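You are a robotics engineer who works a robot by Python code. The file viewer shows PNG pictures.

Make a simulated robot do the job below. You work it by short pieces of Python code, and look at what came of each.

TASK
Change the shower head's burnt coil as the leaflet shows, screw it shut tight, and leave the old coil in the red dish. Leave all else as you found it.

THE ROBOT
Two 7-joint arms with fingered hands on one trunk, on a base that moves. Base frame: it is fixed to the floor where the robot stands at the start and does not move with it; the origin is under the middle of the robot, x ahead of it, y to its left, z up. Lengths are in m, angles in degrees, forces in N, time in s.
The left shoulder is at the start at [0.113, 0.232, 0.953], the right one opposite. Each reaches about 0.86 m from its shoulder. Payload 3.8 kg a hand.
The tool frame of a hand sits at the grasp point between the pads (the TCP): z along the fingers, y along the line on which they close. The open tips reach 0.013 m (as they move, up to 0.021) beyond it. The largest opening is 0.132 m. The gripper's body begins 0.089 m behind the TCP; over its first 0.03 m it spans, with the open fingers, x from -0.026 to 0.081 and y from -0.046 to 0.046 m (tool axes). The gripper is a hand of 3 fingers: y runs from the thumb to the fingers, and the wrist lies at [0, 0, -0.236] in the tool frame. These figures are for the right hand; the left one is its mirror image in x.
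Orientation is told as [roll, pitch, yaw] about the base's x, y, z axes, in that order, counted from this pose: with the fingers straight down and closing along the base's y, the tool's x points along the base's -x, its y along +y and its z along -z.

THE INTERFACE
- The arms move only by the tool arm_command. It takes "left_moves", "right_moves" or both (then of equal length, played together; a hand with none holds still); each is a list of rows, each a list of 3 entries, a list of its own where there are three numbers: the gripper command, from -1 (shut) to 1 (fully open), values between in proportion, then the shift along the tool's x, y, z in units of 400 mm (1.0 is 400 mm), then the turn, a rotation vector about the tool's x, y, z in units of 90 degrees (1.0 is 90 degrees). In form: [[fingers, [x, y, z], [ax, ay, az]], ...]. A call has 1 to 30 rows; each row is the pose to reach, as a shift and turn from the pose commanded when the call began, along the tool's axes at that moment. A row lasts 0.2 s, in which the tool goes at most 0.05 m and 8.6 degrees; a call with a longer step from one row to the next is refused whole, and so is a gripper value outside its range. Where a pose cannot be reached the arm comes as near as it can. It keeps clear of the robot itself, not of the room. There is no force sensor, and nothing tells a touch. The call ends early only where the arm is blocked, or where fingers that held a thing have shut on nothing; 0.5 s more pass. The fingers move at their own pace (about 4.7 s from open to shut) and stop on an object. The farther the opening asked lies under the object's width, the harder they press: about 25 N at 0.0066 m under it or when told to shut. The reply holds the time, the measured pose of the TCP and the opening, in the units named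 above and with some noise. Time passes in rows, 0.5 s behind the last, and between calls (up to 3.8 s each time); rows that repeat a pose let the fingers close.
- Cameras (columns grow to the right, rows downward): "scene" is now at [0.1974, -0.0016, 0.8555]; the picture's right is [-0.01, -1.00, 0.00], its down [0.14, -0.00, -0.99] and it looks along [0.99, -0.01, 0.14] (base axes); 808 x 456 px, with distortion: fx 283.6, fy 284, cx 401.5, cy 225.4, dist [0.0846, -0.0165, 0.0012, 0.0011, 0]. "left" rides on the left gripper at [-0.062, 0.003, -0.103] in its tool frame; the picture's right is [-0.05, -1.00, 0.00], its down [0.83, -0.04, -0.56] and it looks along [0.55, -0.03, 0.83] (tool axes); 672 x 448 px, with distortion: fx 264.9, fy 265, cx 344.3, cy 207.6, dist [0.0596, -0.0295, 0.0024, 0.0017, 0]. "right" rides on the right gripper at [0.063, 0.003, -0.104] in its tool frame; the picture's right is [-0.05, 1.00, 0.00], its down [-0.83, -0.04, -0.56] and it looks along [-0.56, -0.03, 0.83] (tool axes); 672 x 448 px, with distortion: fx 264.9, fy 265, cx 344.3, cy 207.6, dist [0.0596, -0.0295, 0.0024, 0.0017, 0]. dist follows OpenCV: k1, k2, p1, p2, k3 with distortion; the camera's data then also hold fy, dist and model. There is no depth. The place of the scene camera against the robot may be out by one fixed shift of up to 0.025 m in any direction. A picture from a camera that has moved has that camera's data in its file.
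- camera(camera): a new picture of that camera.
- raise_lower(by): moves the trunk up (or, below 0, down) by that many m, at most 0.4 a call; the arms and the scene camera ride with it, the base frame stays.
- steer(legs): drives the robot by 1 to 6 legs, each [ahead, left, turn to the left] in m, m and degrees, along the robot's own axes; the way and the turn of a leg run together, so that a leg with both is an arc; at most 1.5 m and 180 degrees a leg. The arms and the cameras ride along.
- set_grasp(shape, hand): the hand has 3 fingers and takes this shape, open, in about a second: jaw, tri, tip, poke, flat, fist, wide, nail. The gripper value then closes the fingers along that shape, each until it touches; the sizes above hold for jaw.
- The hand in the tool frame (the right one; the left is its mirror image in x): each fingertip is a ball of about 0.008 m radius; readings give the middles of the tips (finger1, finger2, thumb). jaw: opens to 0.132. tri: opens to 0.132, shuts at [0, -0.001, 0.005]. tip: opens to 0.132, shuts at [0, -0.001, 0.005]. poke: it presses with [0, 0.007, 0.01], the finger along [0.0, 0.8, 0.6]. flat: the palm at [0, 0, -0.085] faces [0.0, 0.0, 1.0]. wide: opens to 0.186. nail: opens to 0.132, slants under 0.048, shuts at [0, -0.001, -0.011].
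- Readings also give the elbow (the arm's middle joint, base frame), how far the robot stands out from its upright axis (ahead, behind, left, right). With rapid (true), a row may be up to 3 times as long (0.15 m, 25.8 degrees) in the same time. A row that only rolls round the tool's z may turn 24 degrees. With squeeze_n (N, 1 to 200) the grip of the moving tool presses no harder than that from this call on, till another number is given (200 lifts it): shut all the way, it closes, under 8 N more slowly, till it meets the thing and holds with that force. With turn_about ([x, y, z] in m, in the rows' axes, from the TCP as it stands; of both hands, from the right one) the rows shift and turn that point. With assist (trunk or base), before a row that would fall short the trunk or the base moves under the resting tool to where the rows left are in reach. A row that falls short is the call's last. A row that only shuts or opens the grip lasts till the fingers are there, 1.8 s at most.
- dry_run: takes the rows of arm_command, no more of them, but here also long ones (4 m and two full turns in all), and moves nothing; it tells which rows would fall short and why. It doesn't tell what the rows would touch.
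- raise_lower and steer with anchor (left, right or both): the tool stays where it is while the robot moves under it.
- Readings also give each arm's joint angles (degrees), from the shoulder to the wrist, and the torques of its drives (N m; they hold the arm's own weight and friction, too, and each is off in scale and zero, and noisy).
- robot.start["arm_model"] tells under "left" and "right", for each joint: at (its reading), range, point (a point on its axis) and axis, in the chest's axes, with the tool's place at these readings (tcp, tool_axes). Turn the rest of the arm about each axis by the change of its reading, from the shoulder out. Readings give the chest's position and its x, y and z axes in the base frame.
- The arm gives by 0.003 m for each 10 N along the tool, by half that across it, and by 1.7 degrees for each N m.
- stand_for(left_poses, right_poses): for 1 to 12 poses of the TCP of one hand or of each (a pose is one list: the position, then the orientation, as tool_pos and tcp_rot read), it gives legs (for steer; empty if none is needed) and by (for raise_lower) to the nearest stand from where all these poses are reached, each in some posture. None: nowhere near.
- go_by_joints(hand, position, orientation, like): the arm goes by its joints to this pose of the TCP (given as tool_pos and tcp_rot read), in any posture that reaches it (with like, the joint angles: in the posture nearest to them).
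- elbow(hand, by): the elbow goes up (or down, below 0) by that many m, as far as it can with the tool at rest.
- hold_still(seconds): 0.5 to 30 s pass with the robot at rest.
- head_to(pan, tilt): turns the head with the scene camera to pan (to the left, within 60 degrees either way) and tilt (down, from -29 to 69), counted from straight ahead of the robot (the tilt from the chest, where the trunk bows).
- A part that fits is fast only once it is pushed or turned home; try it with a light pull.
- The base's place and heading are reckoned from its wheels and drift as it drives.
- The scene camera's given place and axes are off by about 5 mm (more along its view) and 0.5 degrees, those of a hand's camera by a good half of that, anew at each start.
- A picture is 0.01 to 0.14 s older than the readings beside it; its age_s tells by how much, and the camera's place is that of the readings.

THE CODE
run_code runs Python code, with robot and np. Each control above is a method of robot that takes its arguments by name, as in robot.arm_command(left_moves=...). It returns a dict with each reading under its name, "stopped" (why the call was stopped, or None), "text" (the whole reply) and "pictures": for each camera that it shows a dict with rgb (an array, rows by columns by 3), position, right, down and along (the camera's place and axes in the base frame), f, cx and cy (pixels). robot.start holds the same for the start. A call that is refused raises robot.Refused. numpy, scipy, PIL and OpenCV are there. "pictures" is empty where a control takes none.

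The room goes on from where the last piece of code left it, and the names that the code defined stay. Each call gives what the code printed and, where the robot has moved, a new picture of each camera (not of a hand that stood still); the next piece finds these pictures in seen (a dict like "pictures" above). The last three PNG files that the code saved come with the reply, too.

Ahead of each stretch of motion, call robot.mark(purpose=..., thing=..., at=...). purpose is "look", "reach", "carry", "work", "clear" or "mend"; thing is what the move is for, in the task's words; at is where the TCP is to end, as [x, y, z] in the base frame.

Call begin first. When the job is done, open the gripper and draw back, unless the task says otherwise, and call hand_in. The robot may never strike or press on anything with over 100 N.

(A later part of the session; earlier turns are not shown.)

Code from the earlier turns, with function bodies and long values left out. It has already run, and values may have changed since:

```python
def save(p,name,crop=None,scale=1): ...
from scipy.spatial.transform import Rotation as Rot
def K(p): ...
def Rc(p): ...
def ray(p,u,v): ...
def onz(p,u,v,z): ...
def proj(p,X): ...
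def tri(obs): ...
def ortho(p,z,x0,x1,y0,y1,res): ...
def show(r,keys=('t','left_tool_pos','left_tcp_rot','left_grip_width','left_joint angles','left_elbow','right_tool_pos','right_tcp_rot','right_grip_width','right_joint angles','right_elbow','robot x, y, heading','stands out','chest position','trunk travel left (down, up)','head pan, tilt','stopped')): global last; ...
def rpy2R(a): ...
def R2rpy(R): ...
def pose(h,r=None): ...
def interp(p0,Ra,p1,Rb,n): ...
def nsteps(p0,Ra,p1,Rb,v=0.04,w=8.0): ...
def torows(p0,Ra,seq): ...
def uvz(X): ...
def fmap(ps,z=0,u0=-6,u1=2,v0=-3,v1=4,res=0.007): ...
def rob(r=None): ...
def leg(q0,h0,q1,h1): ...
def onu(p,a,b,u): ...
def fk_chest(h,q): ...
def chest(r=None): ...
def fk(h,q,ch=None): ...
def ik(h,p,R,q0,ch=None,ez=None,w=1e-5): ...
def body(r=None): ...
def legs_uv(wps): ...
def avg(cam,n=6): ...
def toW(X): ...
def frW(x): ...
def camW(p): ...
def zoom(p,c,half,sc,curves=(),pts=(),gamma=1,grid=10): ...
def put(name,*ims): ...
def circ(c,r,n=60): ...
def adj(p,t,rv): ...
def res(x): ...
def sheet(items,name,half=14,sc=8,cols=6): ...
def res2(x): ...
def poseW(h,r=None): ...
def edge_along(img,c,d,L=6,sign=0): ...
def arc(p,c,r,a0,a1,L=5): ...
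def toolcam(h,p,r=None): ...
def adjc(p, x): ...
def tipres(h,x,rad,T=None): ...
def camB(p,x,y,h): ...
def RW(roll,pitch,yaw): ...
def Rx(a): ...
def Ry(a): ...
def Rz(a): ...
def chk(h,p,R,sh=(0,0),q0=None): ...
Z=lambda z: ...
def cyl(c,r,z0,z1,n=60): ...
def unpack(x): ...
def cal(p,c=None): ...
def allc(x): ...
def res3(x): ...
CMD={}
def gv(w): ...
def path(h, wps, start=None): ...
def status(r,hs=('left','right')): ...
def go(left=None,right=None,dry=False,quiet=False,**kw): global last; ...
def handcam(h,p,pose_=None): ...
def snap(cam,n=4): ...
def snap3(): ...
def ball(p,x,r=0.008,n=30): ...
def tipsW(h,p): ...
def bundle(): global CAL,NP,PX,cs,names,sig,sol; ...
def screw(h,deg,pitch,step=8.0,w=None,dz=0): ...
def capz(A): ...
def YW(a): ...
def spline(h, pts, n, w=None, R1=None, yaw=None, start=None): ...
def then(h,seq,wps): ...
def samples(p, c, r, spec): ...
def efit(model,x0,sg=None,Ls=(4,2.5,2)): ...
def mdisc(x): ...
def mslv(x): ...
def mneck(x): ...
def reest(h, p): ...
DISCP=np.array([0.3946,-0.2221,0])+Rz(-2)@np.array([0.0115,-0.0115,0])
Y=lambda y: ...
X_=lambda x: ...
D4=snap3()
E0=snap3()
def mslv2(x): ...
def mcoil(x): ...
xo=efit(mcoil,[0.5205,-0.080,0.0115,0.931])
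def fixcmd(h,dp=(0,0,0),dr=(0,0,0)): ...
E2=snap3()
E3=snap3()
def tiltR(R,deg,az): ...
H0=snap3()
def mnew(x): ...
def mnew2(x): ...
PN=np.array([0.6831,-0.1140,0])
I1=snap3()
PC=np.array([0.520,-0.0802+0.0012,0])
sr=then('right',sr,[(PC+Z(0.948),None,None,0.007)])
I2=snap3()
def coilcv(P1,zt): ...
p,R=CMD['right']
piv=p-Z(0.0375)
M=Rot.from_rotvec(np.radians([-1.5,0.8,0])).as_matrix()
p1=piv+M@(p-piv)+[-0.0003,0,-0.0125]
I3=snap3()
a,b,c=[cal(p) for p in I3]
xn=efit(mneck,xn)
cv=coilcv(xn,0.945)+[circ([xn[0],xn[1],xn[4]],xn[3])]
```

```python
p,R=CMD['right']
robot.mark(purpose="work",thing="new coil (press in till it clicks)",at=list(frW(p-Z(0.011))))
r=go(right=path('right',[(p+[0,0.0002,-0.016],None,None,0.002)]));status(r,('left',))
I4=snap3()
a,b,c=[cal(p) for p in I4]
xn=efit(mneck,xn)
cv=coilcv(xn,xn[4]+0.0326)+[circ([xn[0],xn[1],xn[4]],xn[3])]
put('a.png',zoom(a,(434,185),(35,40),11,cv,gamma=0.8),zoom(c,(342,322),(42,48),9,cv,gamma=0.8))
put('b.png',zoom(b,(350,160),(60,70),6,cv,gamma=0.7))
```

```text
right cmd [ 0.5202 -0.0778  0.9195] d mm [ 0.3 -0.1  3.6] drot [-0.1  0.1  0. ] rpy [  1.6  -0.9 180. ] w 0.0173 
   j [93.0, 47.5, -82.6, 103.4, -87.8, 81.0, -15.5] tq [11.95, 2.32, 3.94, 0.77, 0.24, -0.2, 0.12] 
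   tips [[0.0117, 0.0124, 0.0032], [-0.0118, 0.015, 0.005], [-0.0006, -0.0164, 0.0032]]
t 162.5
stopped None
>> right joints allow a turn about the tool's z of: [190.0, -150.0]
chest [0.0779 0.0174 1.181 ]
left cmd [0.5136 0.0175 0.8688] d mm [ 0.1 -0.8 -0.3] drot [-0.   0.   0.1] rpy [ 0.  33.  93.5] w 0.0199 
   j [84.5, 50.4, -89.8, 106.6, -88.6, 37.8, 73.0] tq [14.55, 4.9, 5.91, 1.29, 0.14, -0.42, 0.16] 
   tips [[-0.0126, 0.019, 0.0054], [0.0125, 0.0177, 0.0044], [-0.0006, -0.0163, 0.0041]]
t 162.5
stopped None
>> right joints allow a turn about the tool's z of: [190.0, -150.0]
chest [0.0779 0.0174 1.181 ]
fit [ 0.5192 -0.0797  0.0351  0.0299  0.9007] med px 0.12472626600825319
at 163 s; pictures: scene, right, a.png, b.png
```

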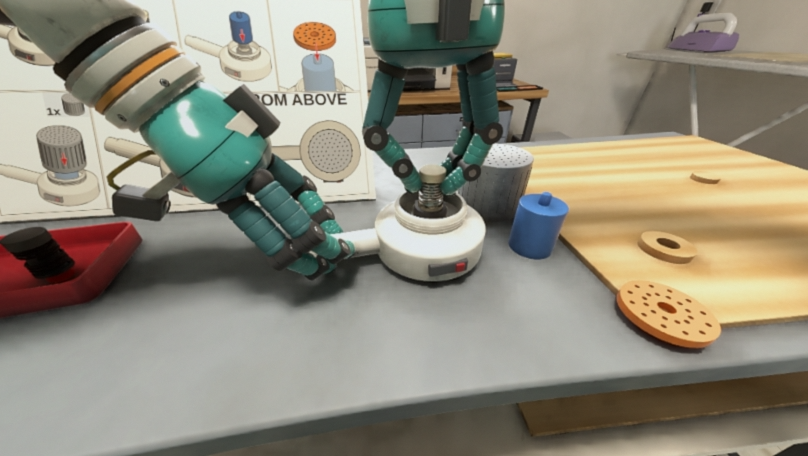

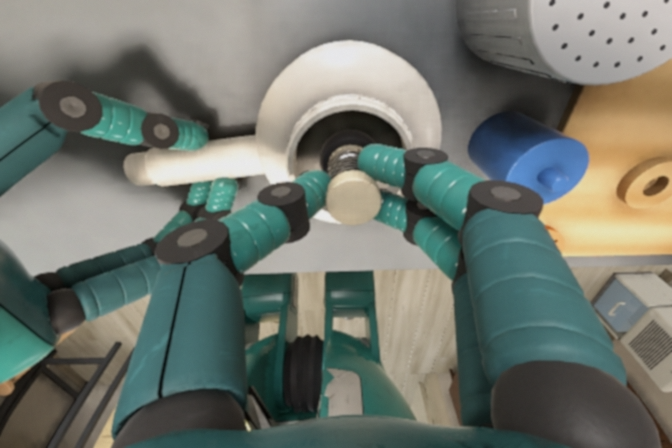

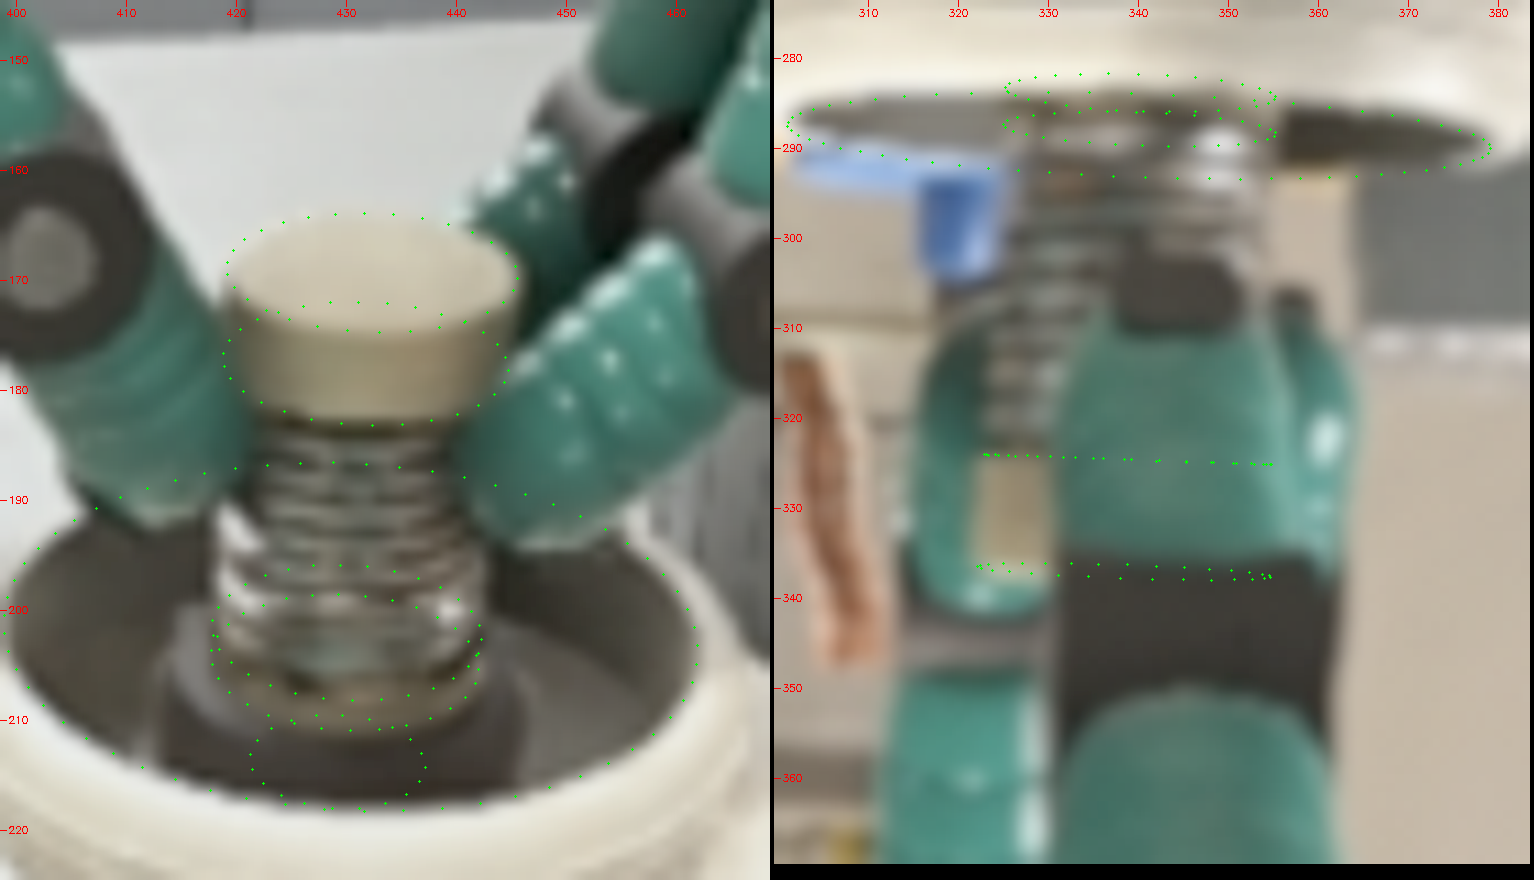

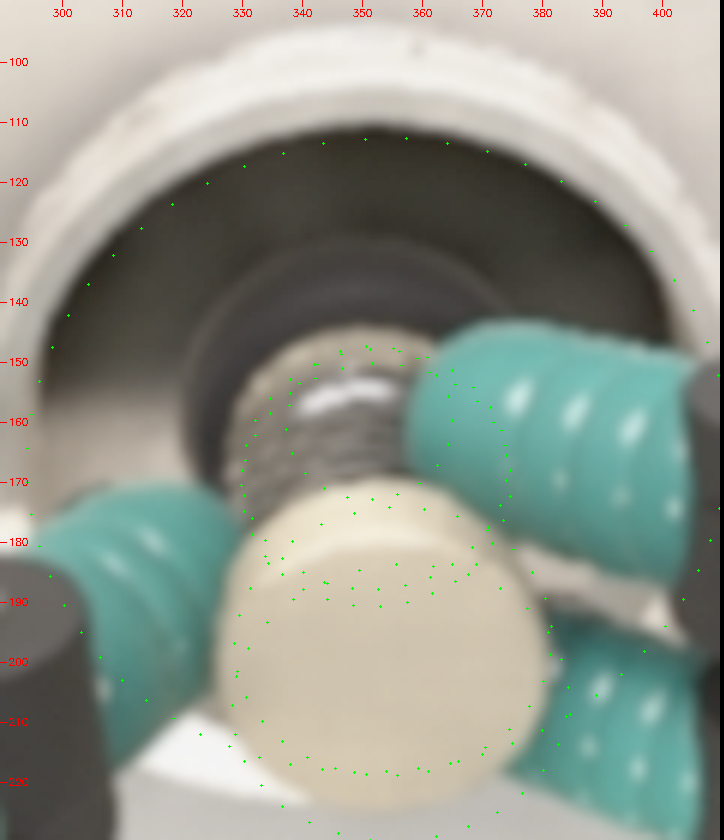

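```python
p,R=CMD['right']
r=go(right=path('right',[(p-Z(0.0045),None,None,0.0015)]))
I5=snap3()
r=go(right=path('right',[(np.array([p[0],p[1],0.9268]),None,None,0.002)]));status(r,('left',))
I6=snap3()
ims=[];ims2=[]
for I in(I4,I5,I6):
    a,b,c=[cal(q) for q in I]
    ims.append(np.vstack([zoom(a,(434,190),(32,32),8,gamma=0.8),zoom(c,(338,312),(32,32),8,gamma=0.8)]));ims2.append(zoom(b,(350,185),(40,50),6))
put('a.png',*ims);put('b.png',*ims2)
```

```text
right cmd [ 0.5202 -0.0778  0.915 ] d mm [ 0.3 -0.1  8.3] drot [0.2 0.  0. ] rpy [  1.3  -0.8 180. ] w 0.0179 
   j [92.8, 47.6, -82.6, 103.4, -87.9, 80.8, -15.6] tq [8.73, 2.52, 1.4, -0.08, -0.45, -0.38, 0.1] 
   tips [[0.0117, 0.0124, 0.0032], [-0.0115, 0.0149, 0.0043], [-0.0006, -0.0164, 0.0032]]
t 163.2
stopped None
>> right joints allow a turn about the tool's z of: [190.0, -150.0]
chest [0.0776 0.0175 1.1809]
right cmd [ 0.5202 -0.0778  0.9268] d mm [-0.2 -0.7 -0.8] drot [-0.   0.2  0.1] rpy [   1.5   -1.  -179.9] w 0.0178 
   j [93.3, 47.8, -82.4, 103.6, -87.5, 81.4, -15.4] tq [16.6, 4.5, 7.47, -0.09, 0.02, 0.42, 0.1] 
   tips [[0.0117, 0.0124, 0.0032], [-0.0115, 0.0149, 0.0043], [-0.0006, -0.0164, 0.0032]]
t 164.8
stopped None
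>> right joints allow a turn about the tool's z of: [190.0, -150.0]
chest [0.0799 0.0176 1.1804]
left cmd [0.5136 0.0175 0.8688] d mm [ 0.5 -0.9  0.1] drot [-0.1 -0.3  0.2] rpy [-0.3 33.1 93.4] w 0.02 
   j [84.7, 50.5, -89.8, 106.9, -88.7, 37.9, 73.2] tq [14.35, 4.72, 5.56, 0.46, 0.09, -0.26, 0.11] 
   tips [[-0.0126, 0.019, 0.0054], [0.0125, 0.0177, 0.0044], [-0.0006, -0.0163, 0.0041]]
t 164.8
stopped None
>> right joints allow a turn about the tool's z of: [190.0, -150.0]
chest [0.0799 0.0176 1.1804]
at 165 s; pictures: scene, a.png, b.png
```

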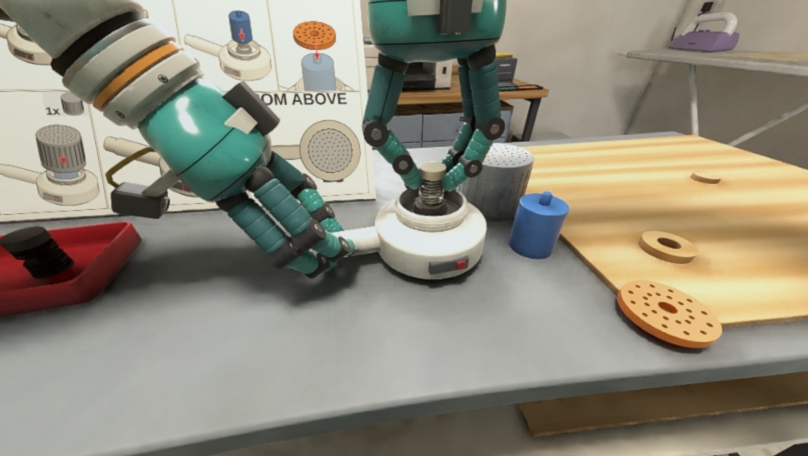

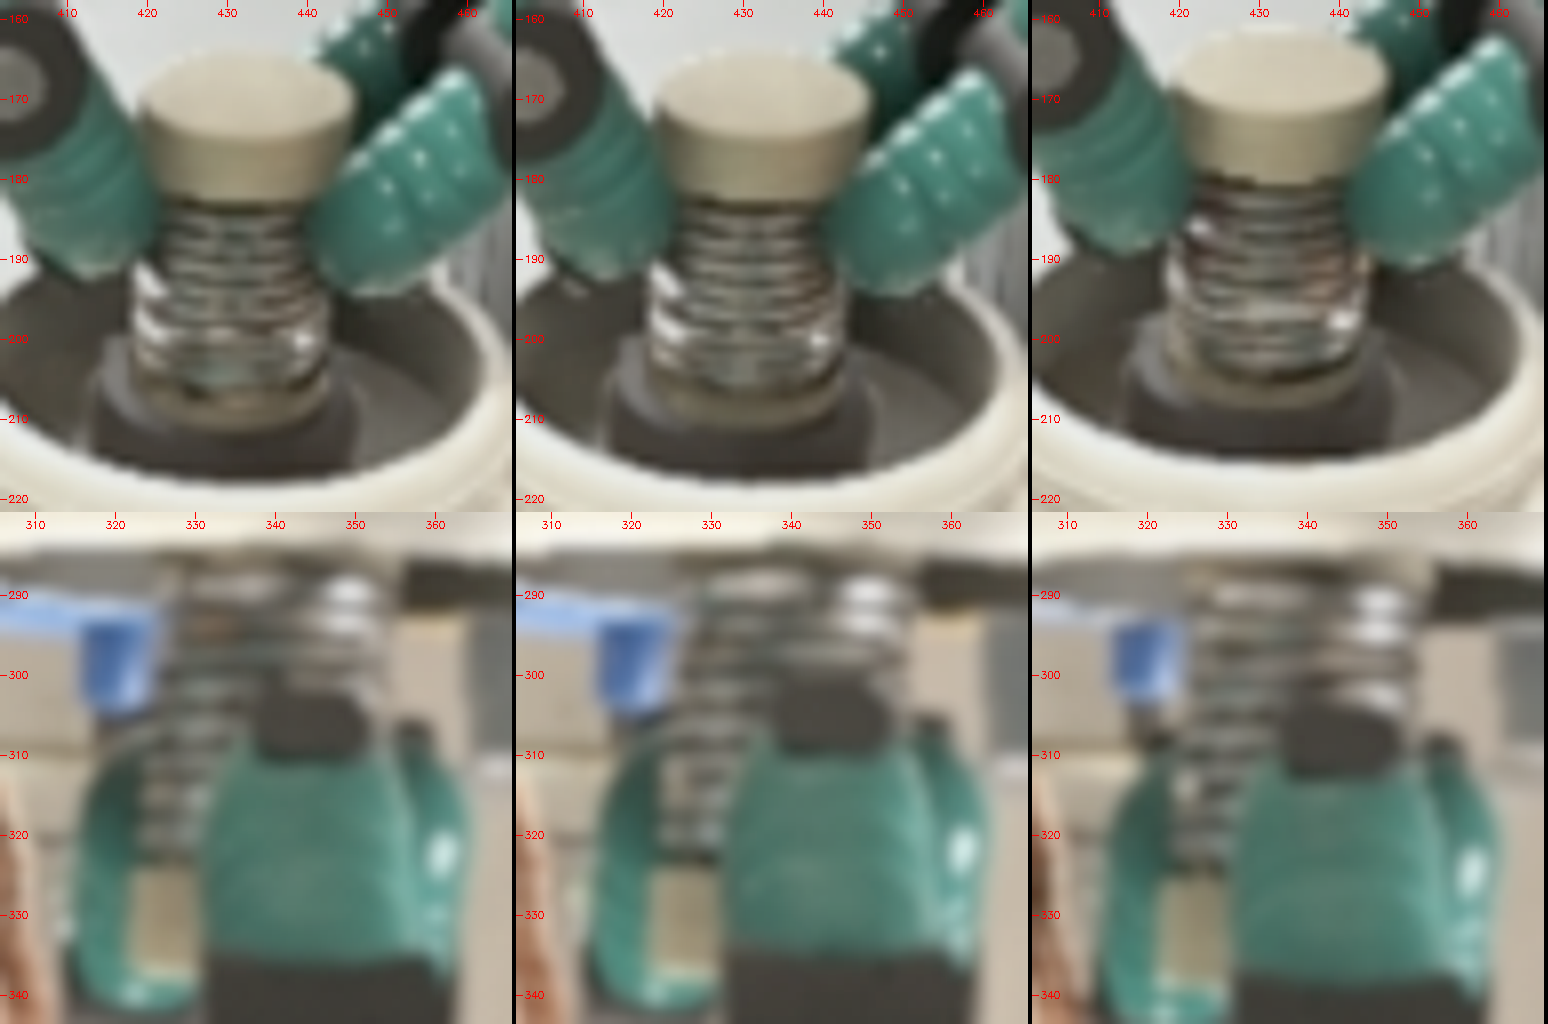

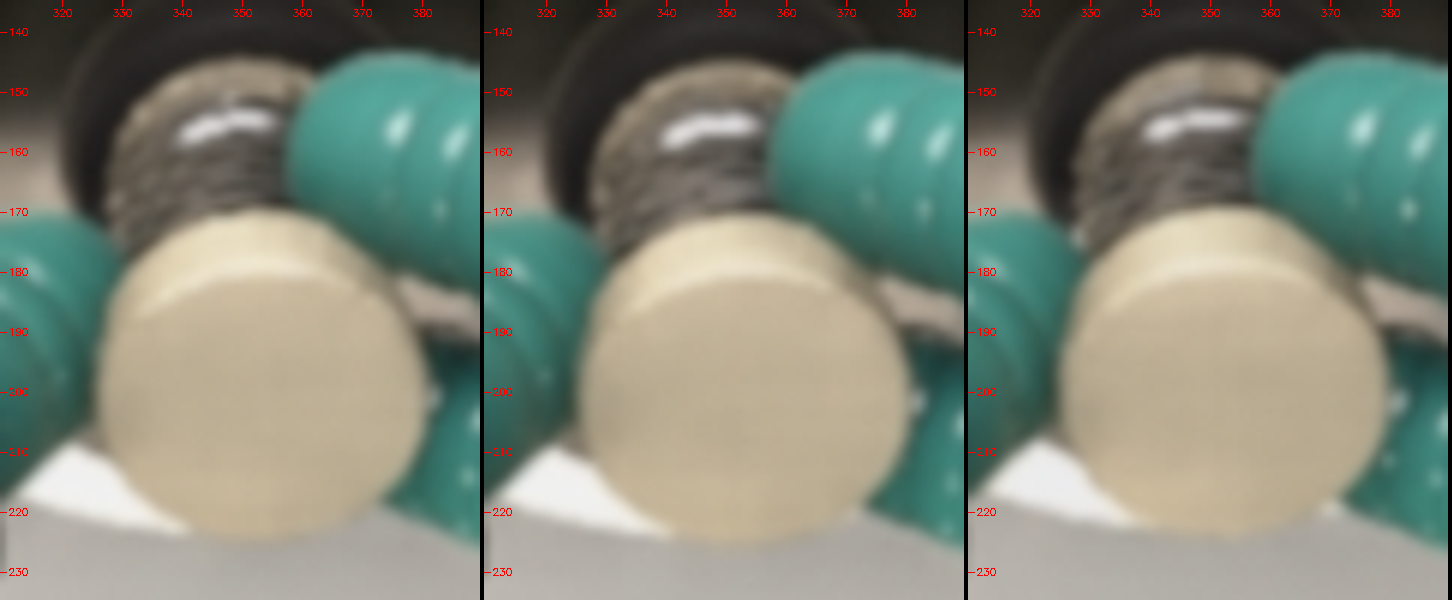

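```python
p,R=CMD['right']
r=go(right=path('right',[(np.array([p[0],p[1],0.9215]),None,None,0.003),(None,None,0.044)]),quiet=True)
a=cal(H0[0]);b=cal(E3[1]);b2=cal(I2[1])
def msl3(x): return [(a,x,0.0212,('side',0.85,0.888,s_)) for s_ in(1,-1)]+[(a,x,0.0212,('arc',x[2],-170,170)),(b,x,0.0212,('arc',x[2],-170,170)),(b2,x,0.0212,('arc',x[2],100,260))]
x3=efit(msl3,[0.506,-0.188,0.8955])
PS=np.array([x3[0],x3[1]+0.001,0])
robot.mark(purpose="reach",thing="blue sleeve",at=list(frW(PS+Z(0.888))))
sq=path('right',[(np.array([p[0],p[1],0.955]),None,None,0.017)])
sq+=spline('right',[[p[0],p[1],0.99],PS+Z(1.0),PS+Z(0.925)],8,w=0.06,R1=YW(180),start=sq[-1][:2])
sq=then('right',sq,[(PS+Z(0.888),None,None,0.0125)])
r=go(right=sq)
J0=snap3()
a,b,c=[cal(q) for q in J0]
xn=efit(mneck,xn);xo2=efit(mcoil,[xn[0],xn[1],0.0117,0.933]);print('new coil top over neck',xo2[3]-xn[4],'old',xo[3]-0.8999)
cv=coilcv(xn,xn[4]+0.0326)
put('a.png',zoom(a,(434,188),(35,35),9,cv),zoom(c,(342,312),(35,35),9,cv))
put('b.png',zoom(b,(350,170),(90,75),4),zoom(E2[1],(350,170),(90,75),4))
```

```text
fit [ 0.5062 -0.1889  0.8937] med px 0.19433870497749411
right cmd [ 0.5062 -0.1879  0.888 ] d mm [ 0.3 -2.6  0.9] drot [-0.3  0.4  0. ] rpy [  0.3  -0.4 180. ] w 0.0589 
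   j [85.0, 65.1, -84.1, 112.6, -92.0, 74.8, -24.6] tq [12.64, 5.1, 6.38, 0.67, -0.06, 0.12, 0.2] 
   tips [[0.0125, 0.0382, 0.0064], [-0.0122, 0.0384, 0.0056], [-0.0002, -0.0383, 0.0039]]
t 169.2
stopped None
>> right joints allow a turn about the tool's z of: [190.0, -140.0]
chest [0.0797 0.0177 1.1804]
fit [ 0.5188 -0.0796  0.0352  0.0298  0.9008] med px 0.11077835454960326
fit [ 0.5181 -0.0793  0.0119  0.9339] med px 0.21366793695928613
new coil top over neck 0.033117460974788515 old 0.032582482644778143
at 169 s; pictures: scene, right, a.png, b.png
```

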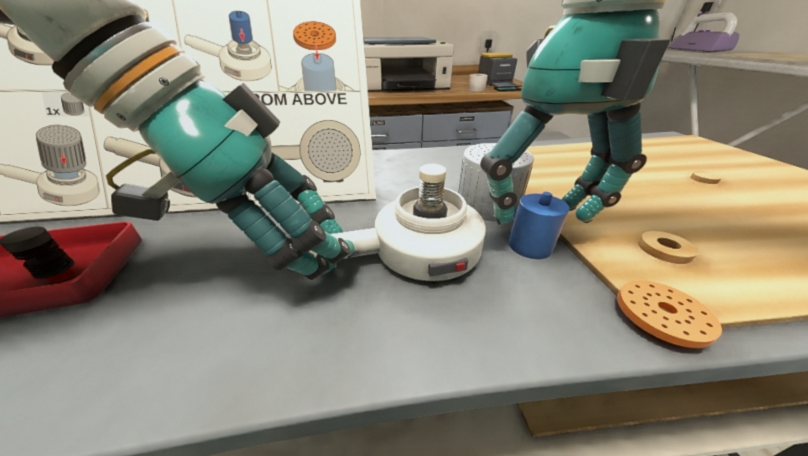

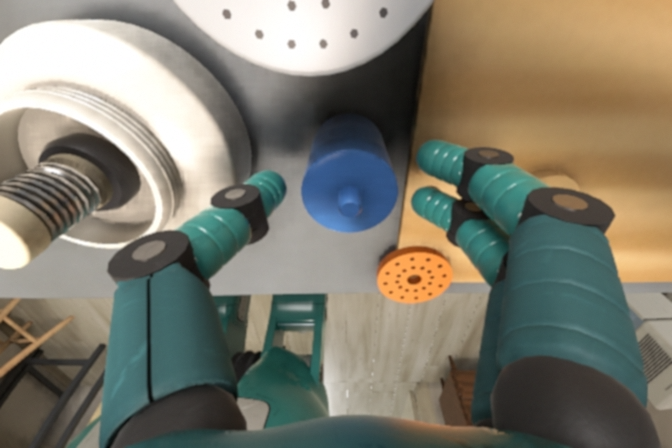

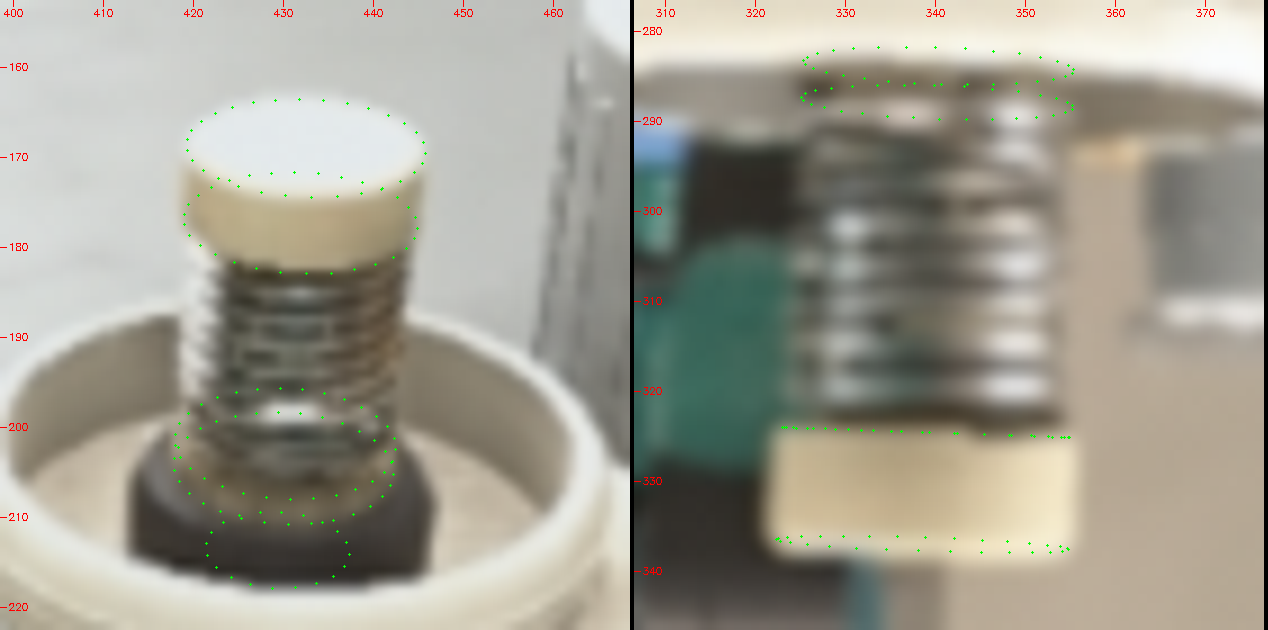

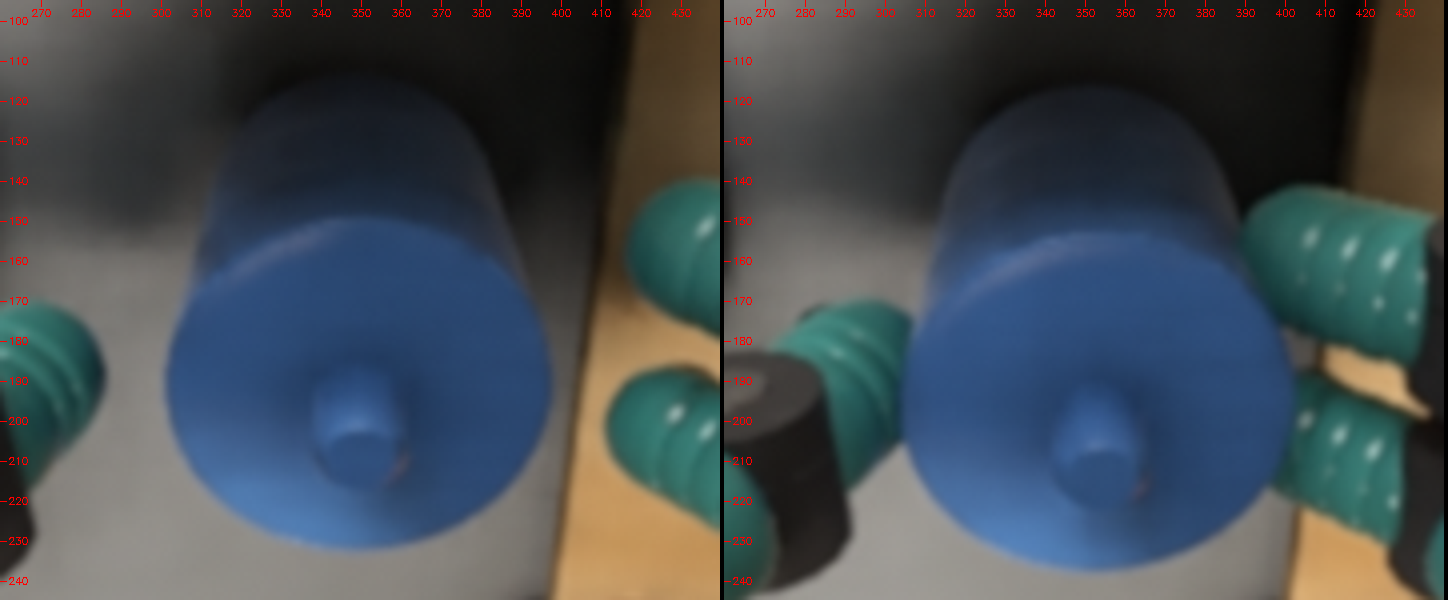

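```python
fixcmd('right',(0,-0.0006,0),(-0.1,0.25,0))
PS=PS+Y(0.0008)
r=go(right=path('right',[(PS+Z(0.8865),YW(180),None),(None,None,0)]),squeeze_n=12,quiet=True);print(r['right_grip_width'])
C1=np.array([0.5195,-0.0799,0])
PS1=C1+Y(0.001)
robot.mark(purpose="carry",thing="blue sleeve",at=list(frW(PS1+Z(0.931))))
sq=path('right',[(PS+Z(0.92),None,None,0.017)])
sq+=spline('right',[PS+Z(1.02),PS1+Z(1.035),PS1+Z(0.99)],9,start=sq[-1][:2])
sq=then('right',sq,[(PS1+Z(0.953),None,None,0.0095)])
print(np.array([p for p,_,_ in sq]))
r=go(right=sq)
J1=snap3()
a,b,c=[cal(q) for q in J1]
def mneck(x): return [(p,x,x[2],('side',0.890,0.897,s_)) for p in(c,) for s_ in(1,-1)]+[(a,x,x[3],('arc',x[4],-110,110))]+[(c,x,x[3]+0.002,('arc',x[4],-60,60))]
xn=efit(mneck,xn)
def msl4(x): return [(p,x,0.0212,('side',x[2]+.002,x[2]+0.02,s_)) for p in(a,c) for s_ in(1,-1)]+[(c,x,0.0212,('arc',x[2],-60,60))]
x4=efit(msl4,[xn[0],xn[1],0.908])
cv=cyl(xn,0.0212,x4[2],x4[2]+0.0525)+[circ([xn[0],xn[1],xn[4]],xn[3])]
put('a.png',zoom(a,(434,172),(45,52),8,cv,gamma=0.8),zoom(c,(342,330),(50,58),7,cv,gamma=0.8))
```

```text
0.0335
[[ 0.5062 -0.1871  0.9032]
 [ 0.5062 -0.1871  0.92  ]
 [ 0.5063 -0.1864  0.933 ]
 [ 0.5067 -0.1832  0.951 ]
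 [ 0.5077 -0.1751  0.9713]
 [ 0.5094 -0.1609  0.9907]
 [ 0.5118 -0.1412  1.0056]
 [ 0.5146 -0.1186  1.0134]
 [ 0.5173 -0.097   1.0125]
 [ 0.5191 -0.0824  1.0024]
 [ 0.5195 -0.0789  0.99  ]
 [ 0.5195 -0.0789  0.9808]
 [ 0.5195 -0.0789  0.9715]
 [ 0.5195 -0.0789  0.9622]
 [ 0.5195 -0.0789  0.953 ]]
right cmd [ 0.5195 -0.0789  0.953 ] d mm [-0.9  0.1  0.1] drot [ 0.2 -0.1  0.1] rpy [  -0.2    0.1 -179.9] w 0.0335 
   j [95.1, 50.4, -80.4, 106.2, -85.6, 81.8, -15.0] tq [15.47, 4.54, 6.71, 0.7, 0.0, 0.11, 0.14] 
   tips [[0.0119, 0.0247, 0.0048], [-0.0117, 0.0277, 0.0059], [0.0, -0.0262, 0.0032]]
t 174.5
stopped None
>> right joints allow a turn about the tool's z of: [190.0, -150.0]
chest [0.08   0.0176 1.1802]
fit [ 0.5188 -0.0795  0.0351  0.0298  0.9009] med px 0.09116285166322939
fit [ 0.517  -0.0801  0.9082] med px 0.21366372174226356
at 174 s; pictures: scene, right, a.png
```

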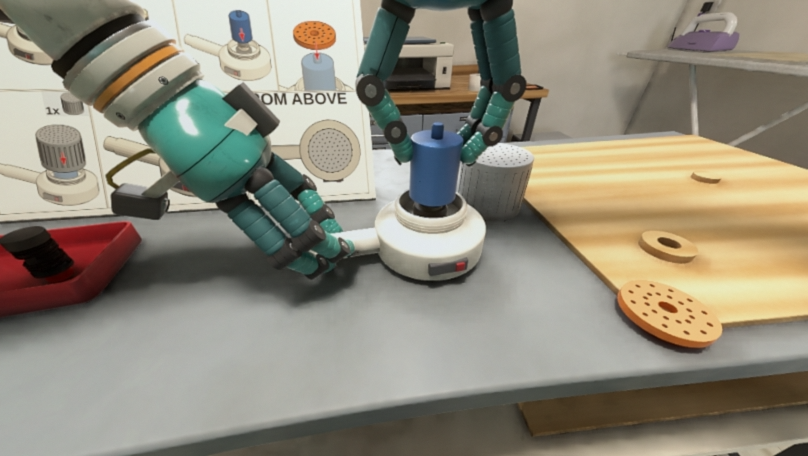

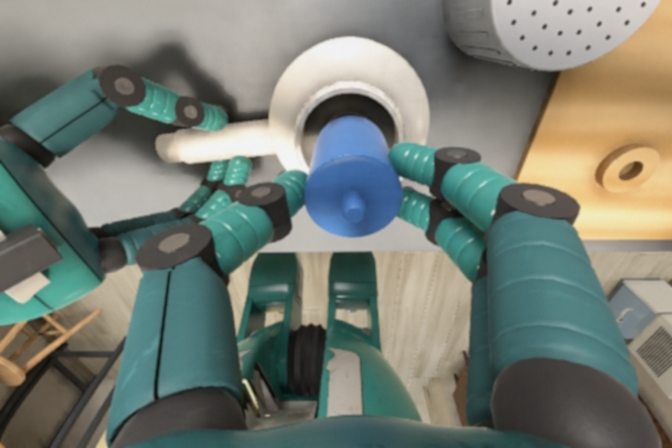

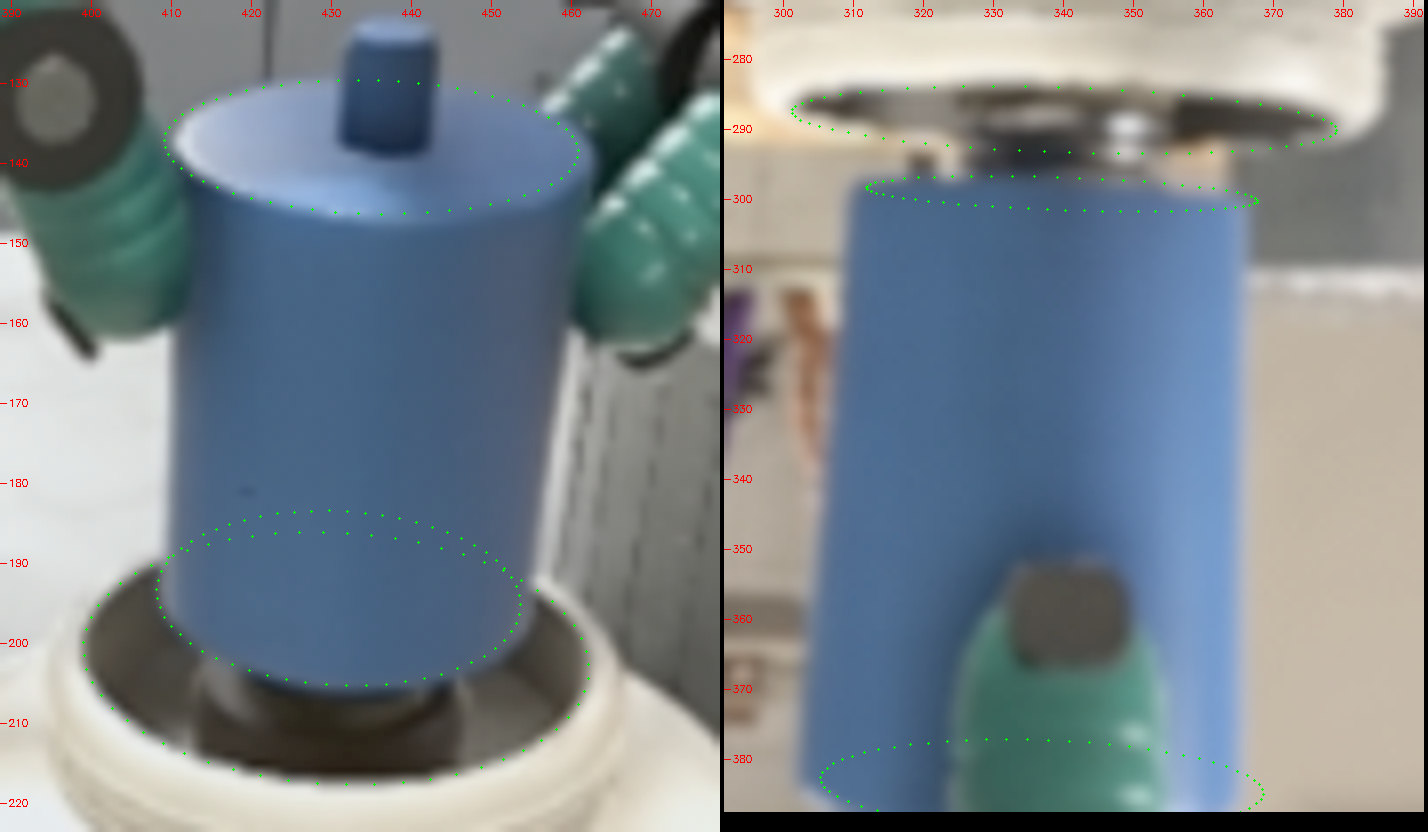

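```python
PS1=PS1+[0.0016,0.0006,0]
r=go(right=path('right',[(PS1+Z(0.944),None,None,0.0045)]),quiet=True)
J2=snap3();a,b,c=[cal(q) for q in J2]
xs=efit(mslv,[xn[0],xn[1],0.0212]);xn=efit(mneck,xn)
d=np.r_[xn[:2]-xs[:2],0];print(d)
assert np.linalg.norm(d)<0.002
PS1=PS1+d*0.8
r=go(right=path('right',[(PS1+Z(0.9415),None,None),(PS1+Z(0.930),None,None,0.003)]))
J3=snap3();a,b,c=[cal(q) for q in J3]
xs=efit(mslv,[xn[0],xn[1],0.0212]);xn=efit(mneck,xn)
cv=cyl(xn,0.0212,xn[4],xn[4]+0.0385)+[circ([xn[0],xn[1],xn[4]],xn[3])]
put('a.png',zoom(a,(434,182),(45,45),7,cv,gamma=0.8),zoom(c,(342,315),(45,45),7,cv,gamma=0.8))
put('b.png',zoom(E0[0],(434,182),(45,45),7,gamma=0.8),zoom(E0[2],(342,315),(45,45),7,gamma=0.8))
```

```text
fit [ 0.5194 -0.0795  0.0211] med px 0.14413269063716616
fit [ 0.5188 -0.0795  0.0351  0.0298  0.9008] med px 0.09316432308593534
[-0.0005  0.      0.    ]
right cmd [ 0.5207 -0.0783  0.93  ] d mm [1.1 1.1 0.7] drot [ 0.1 -0.2  0. ] rpy [ -0.1   0.2 180. ] w 0.034 
   j [93.8, 49.2, -82.8, 105.1, -87.5, 79.2, -15.3] tq [13.68, 3.5, 6.02, 0.29, 0.15, 0.0, 0.13] 
   tips [[0.0119, 0.0247, 0.0048], [-0.0113, 0.0269, 0.005], [0.0, -0.0262, 0.0032]]
t 176.9
stopped None
>> right joints allow a turn about the tool's z of: [190.0, -150.0]
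chest [0.08   0.0177 1.1812]
fit [ 0.5196 -0.0793  0.0212] med px 0.23762392762310727
fit [ 0.5188 -0.0795  0.0351  0.0299  0.9008] med px 0.09194837782618714
at 177 s; pictures: scene, right, a.png, b.png
```

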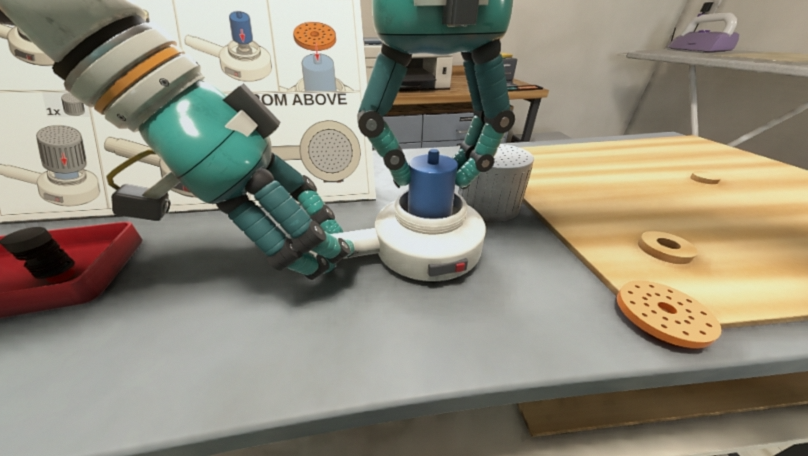

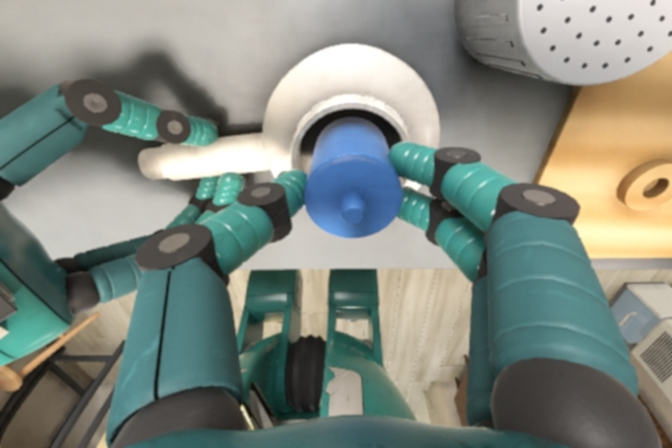

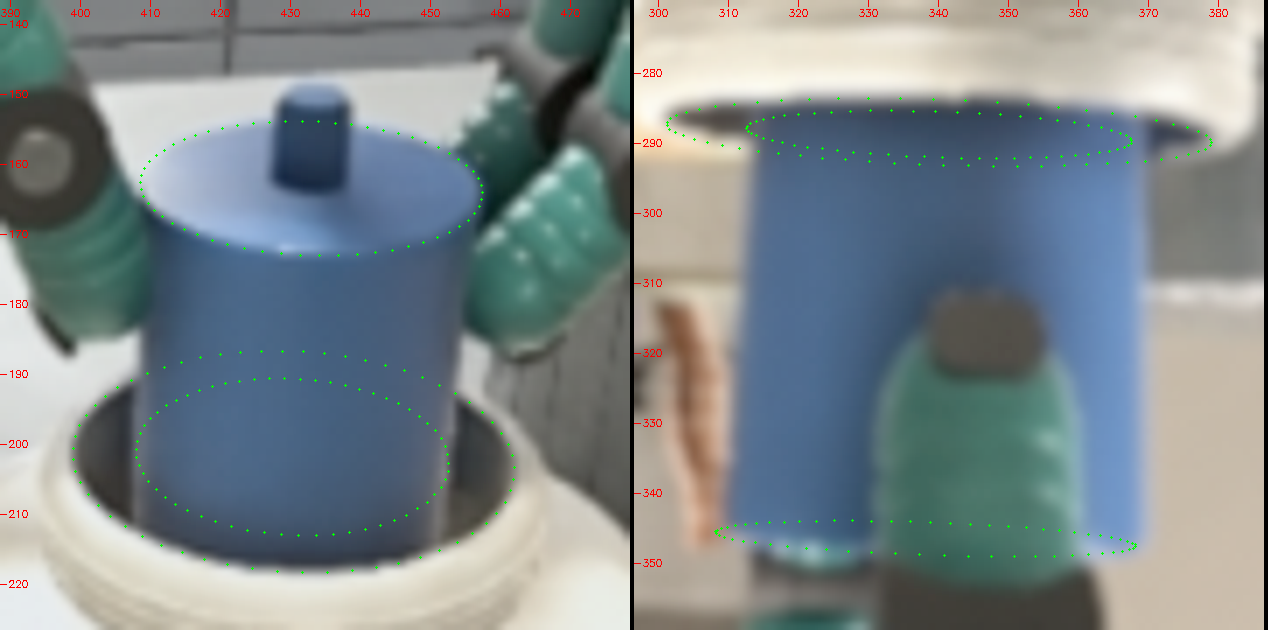

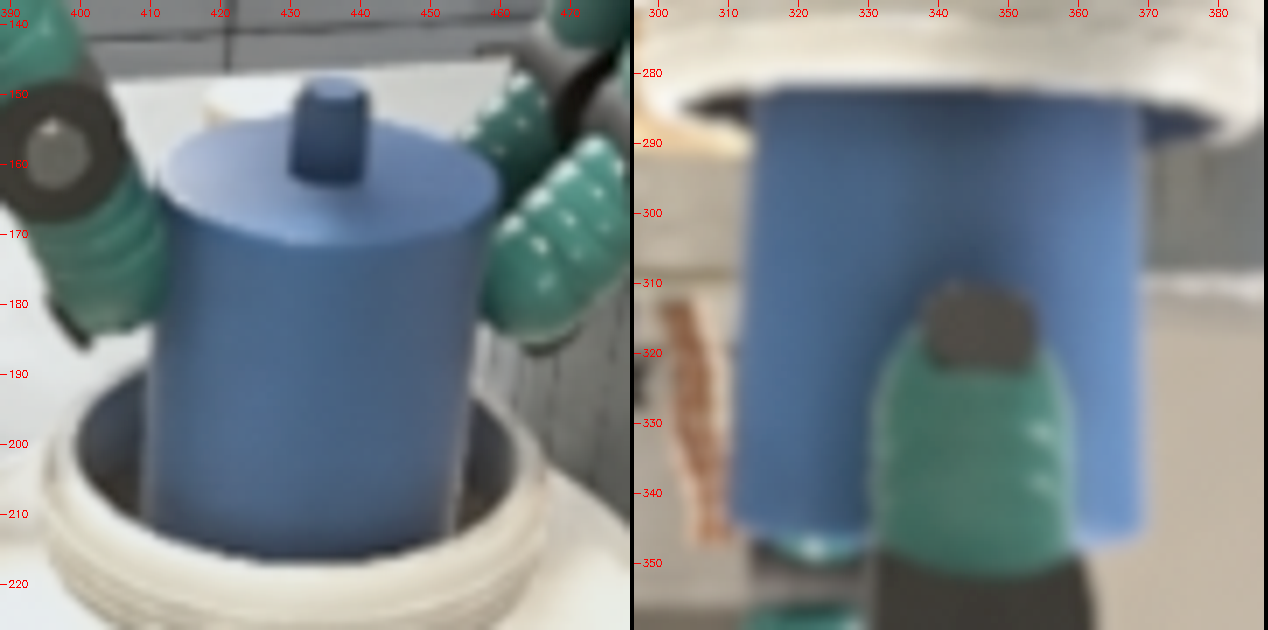

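```python
PS1=PS1+X_(-0.0005)
r=go(right=path('right',[(PS1+Z(0.9293),None,None),(None,None,0.062)]),quiet=True)
PDk=DISCP+[-0.0005,0.0,0]
robot.mark(purpose="reach",thing="orange disc",at=list(frW(PDk+Z(0.856))))
sq=path('right',[(PS1+Z(0.966),None,0.07,0.019)])
sq+=spline('right',[PS1+Z(1.03),PDk+Z(1.01),PDk+Z(0.885)],11,w=0.072,yaw=-57,start=sq[-1][:2])
sq=then('right',sq,[(PDk+Z(0.858),None,None,0.007)])
r=go(right=sq)
K0=snap3();a,b,c=[cal(q) for q in K0]
xs=efit(mslv,[xn[0],xn[1],0.0212]);xn=efit(mneck,xn)
put('a.png',zoom(D4[0],(675,305),(100,65),4),zoom(K0[0],(675,305),(100,65),4))
put('b.png',zoom(D4[1],(350,170),(100,80),4),zoom(K0[1],(350,170),(100,80),4))
```

```text
right cmd [ 0.4052 -0.234   0.858 ] d mm [ 0.1 -0.2 -0.4] drot [ 0.1 -0.1  0. ] rpy [ -0.1   0.  123. ] w 0.0714 
   j [78.4, 78.9, -89.2, 133.3, -103.0, 68.1, 40.4] tq [9.65, 5.33, 4.96, 1.76, 0.0, 0.04, 0.12] 
   tips [[0.0119, 0.044, 0.005], [-0.0117, 0.0442, 0.0049], [-0.0003, -0.0453, 0.0044]]
t 182.0
stopped None
>> right joints allow a turn about the tool's z of: [130.0, -210.0]
chest [0.0793 0.0166 1.1802]
fit [ 0.5183 -0.0798  0.0211] med px 0.1640677750777406
fit [ 0.5186 -0.0795  0.0351  0.0298  0.9008] med px 0.09321056966461227
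at 182 s; pictures: scene, right, a.png, b.png
```

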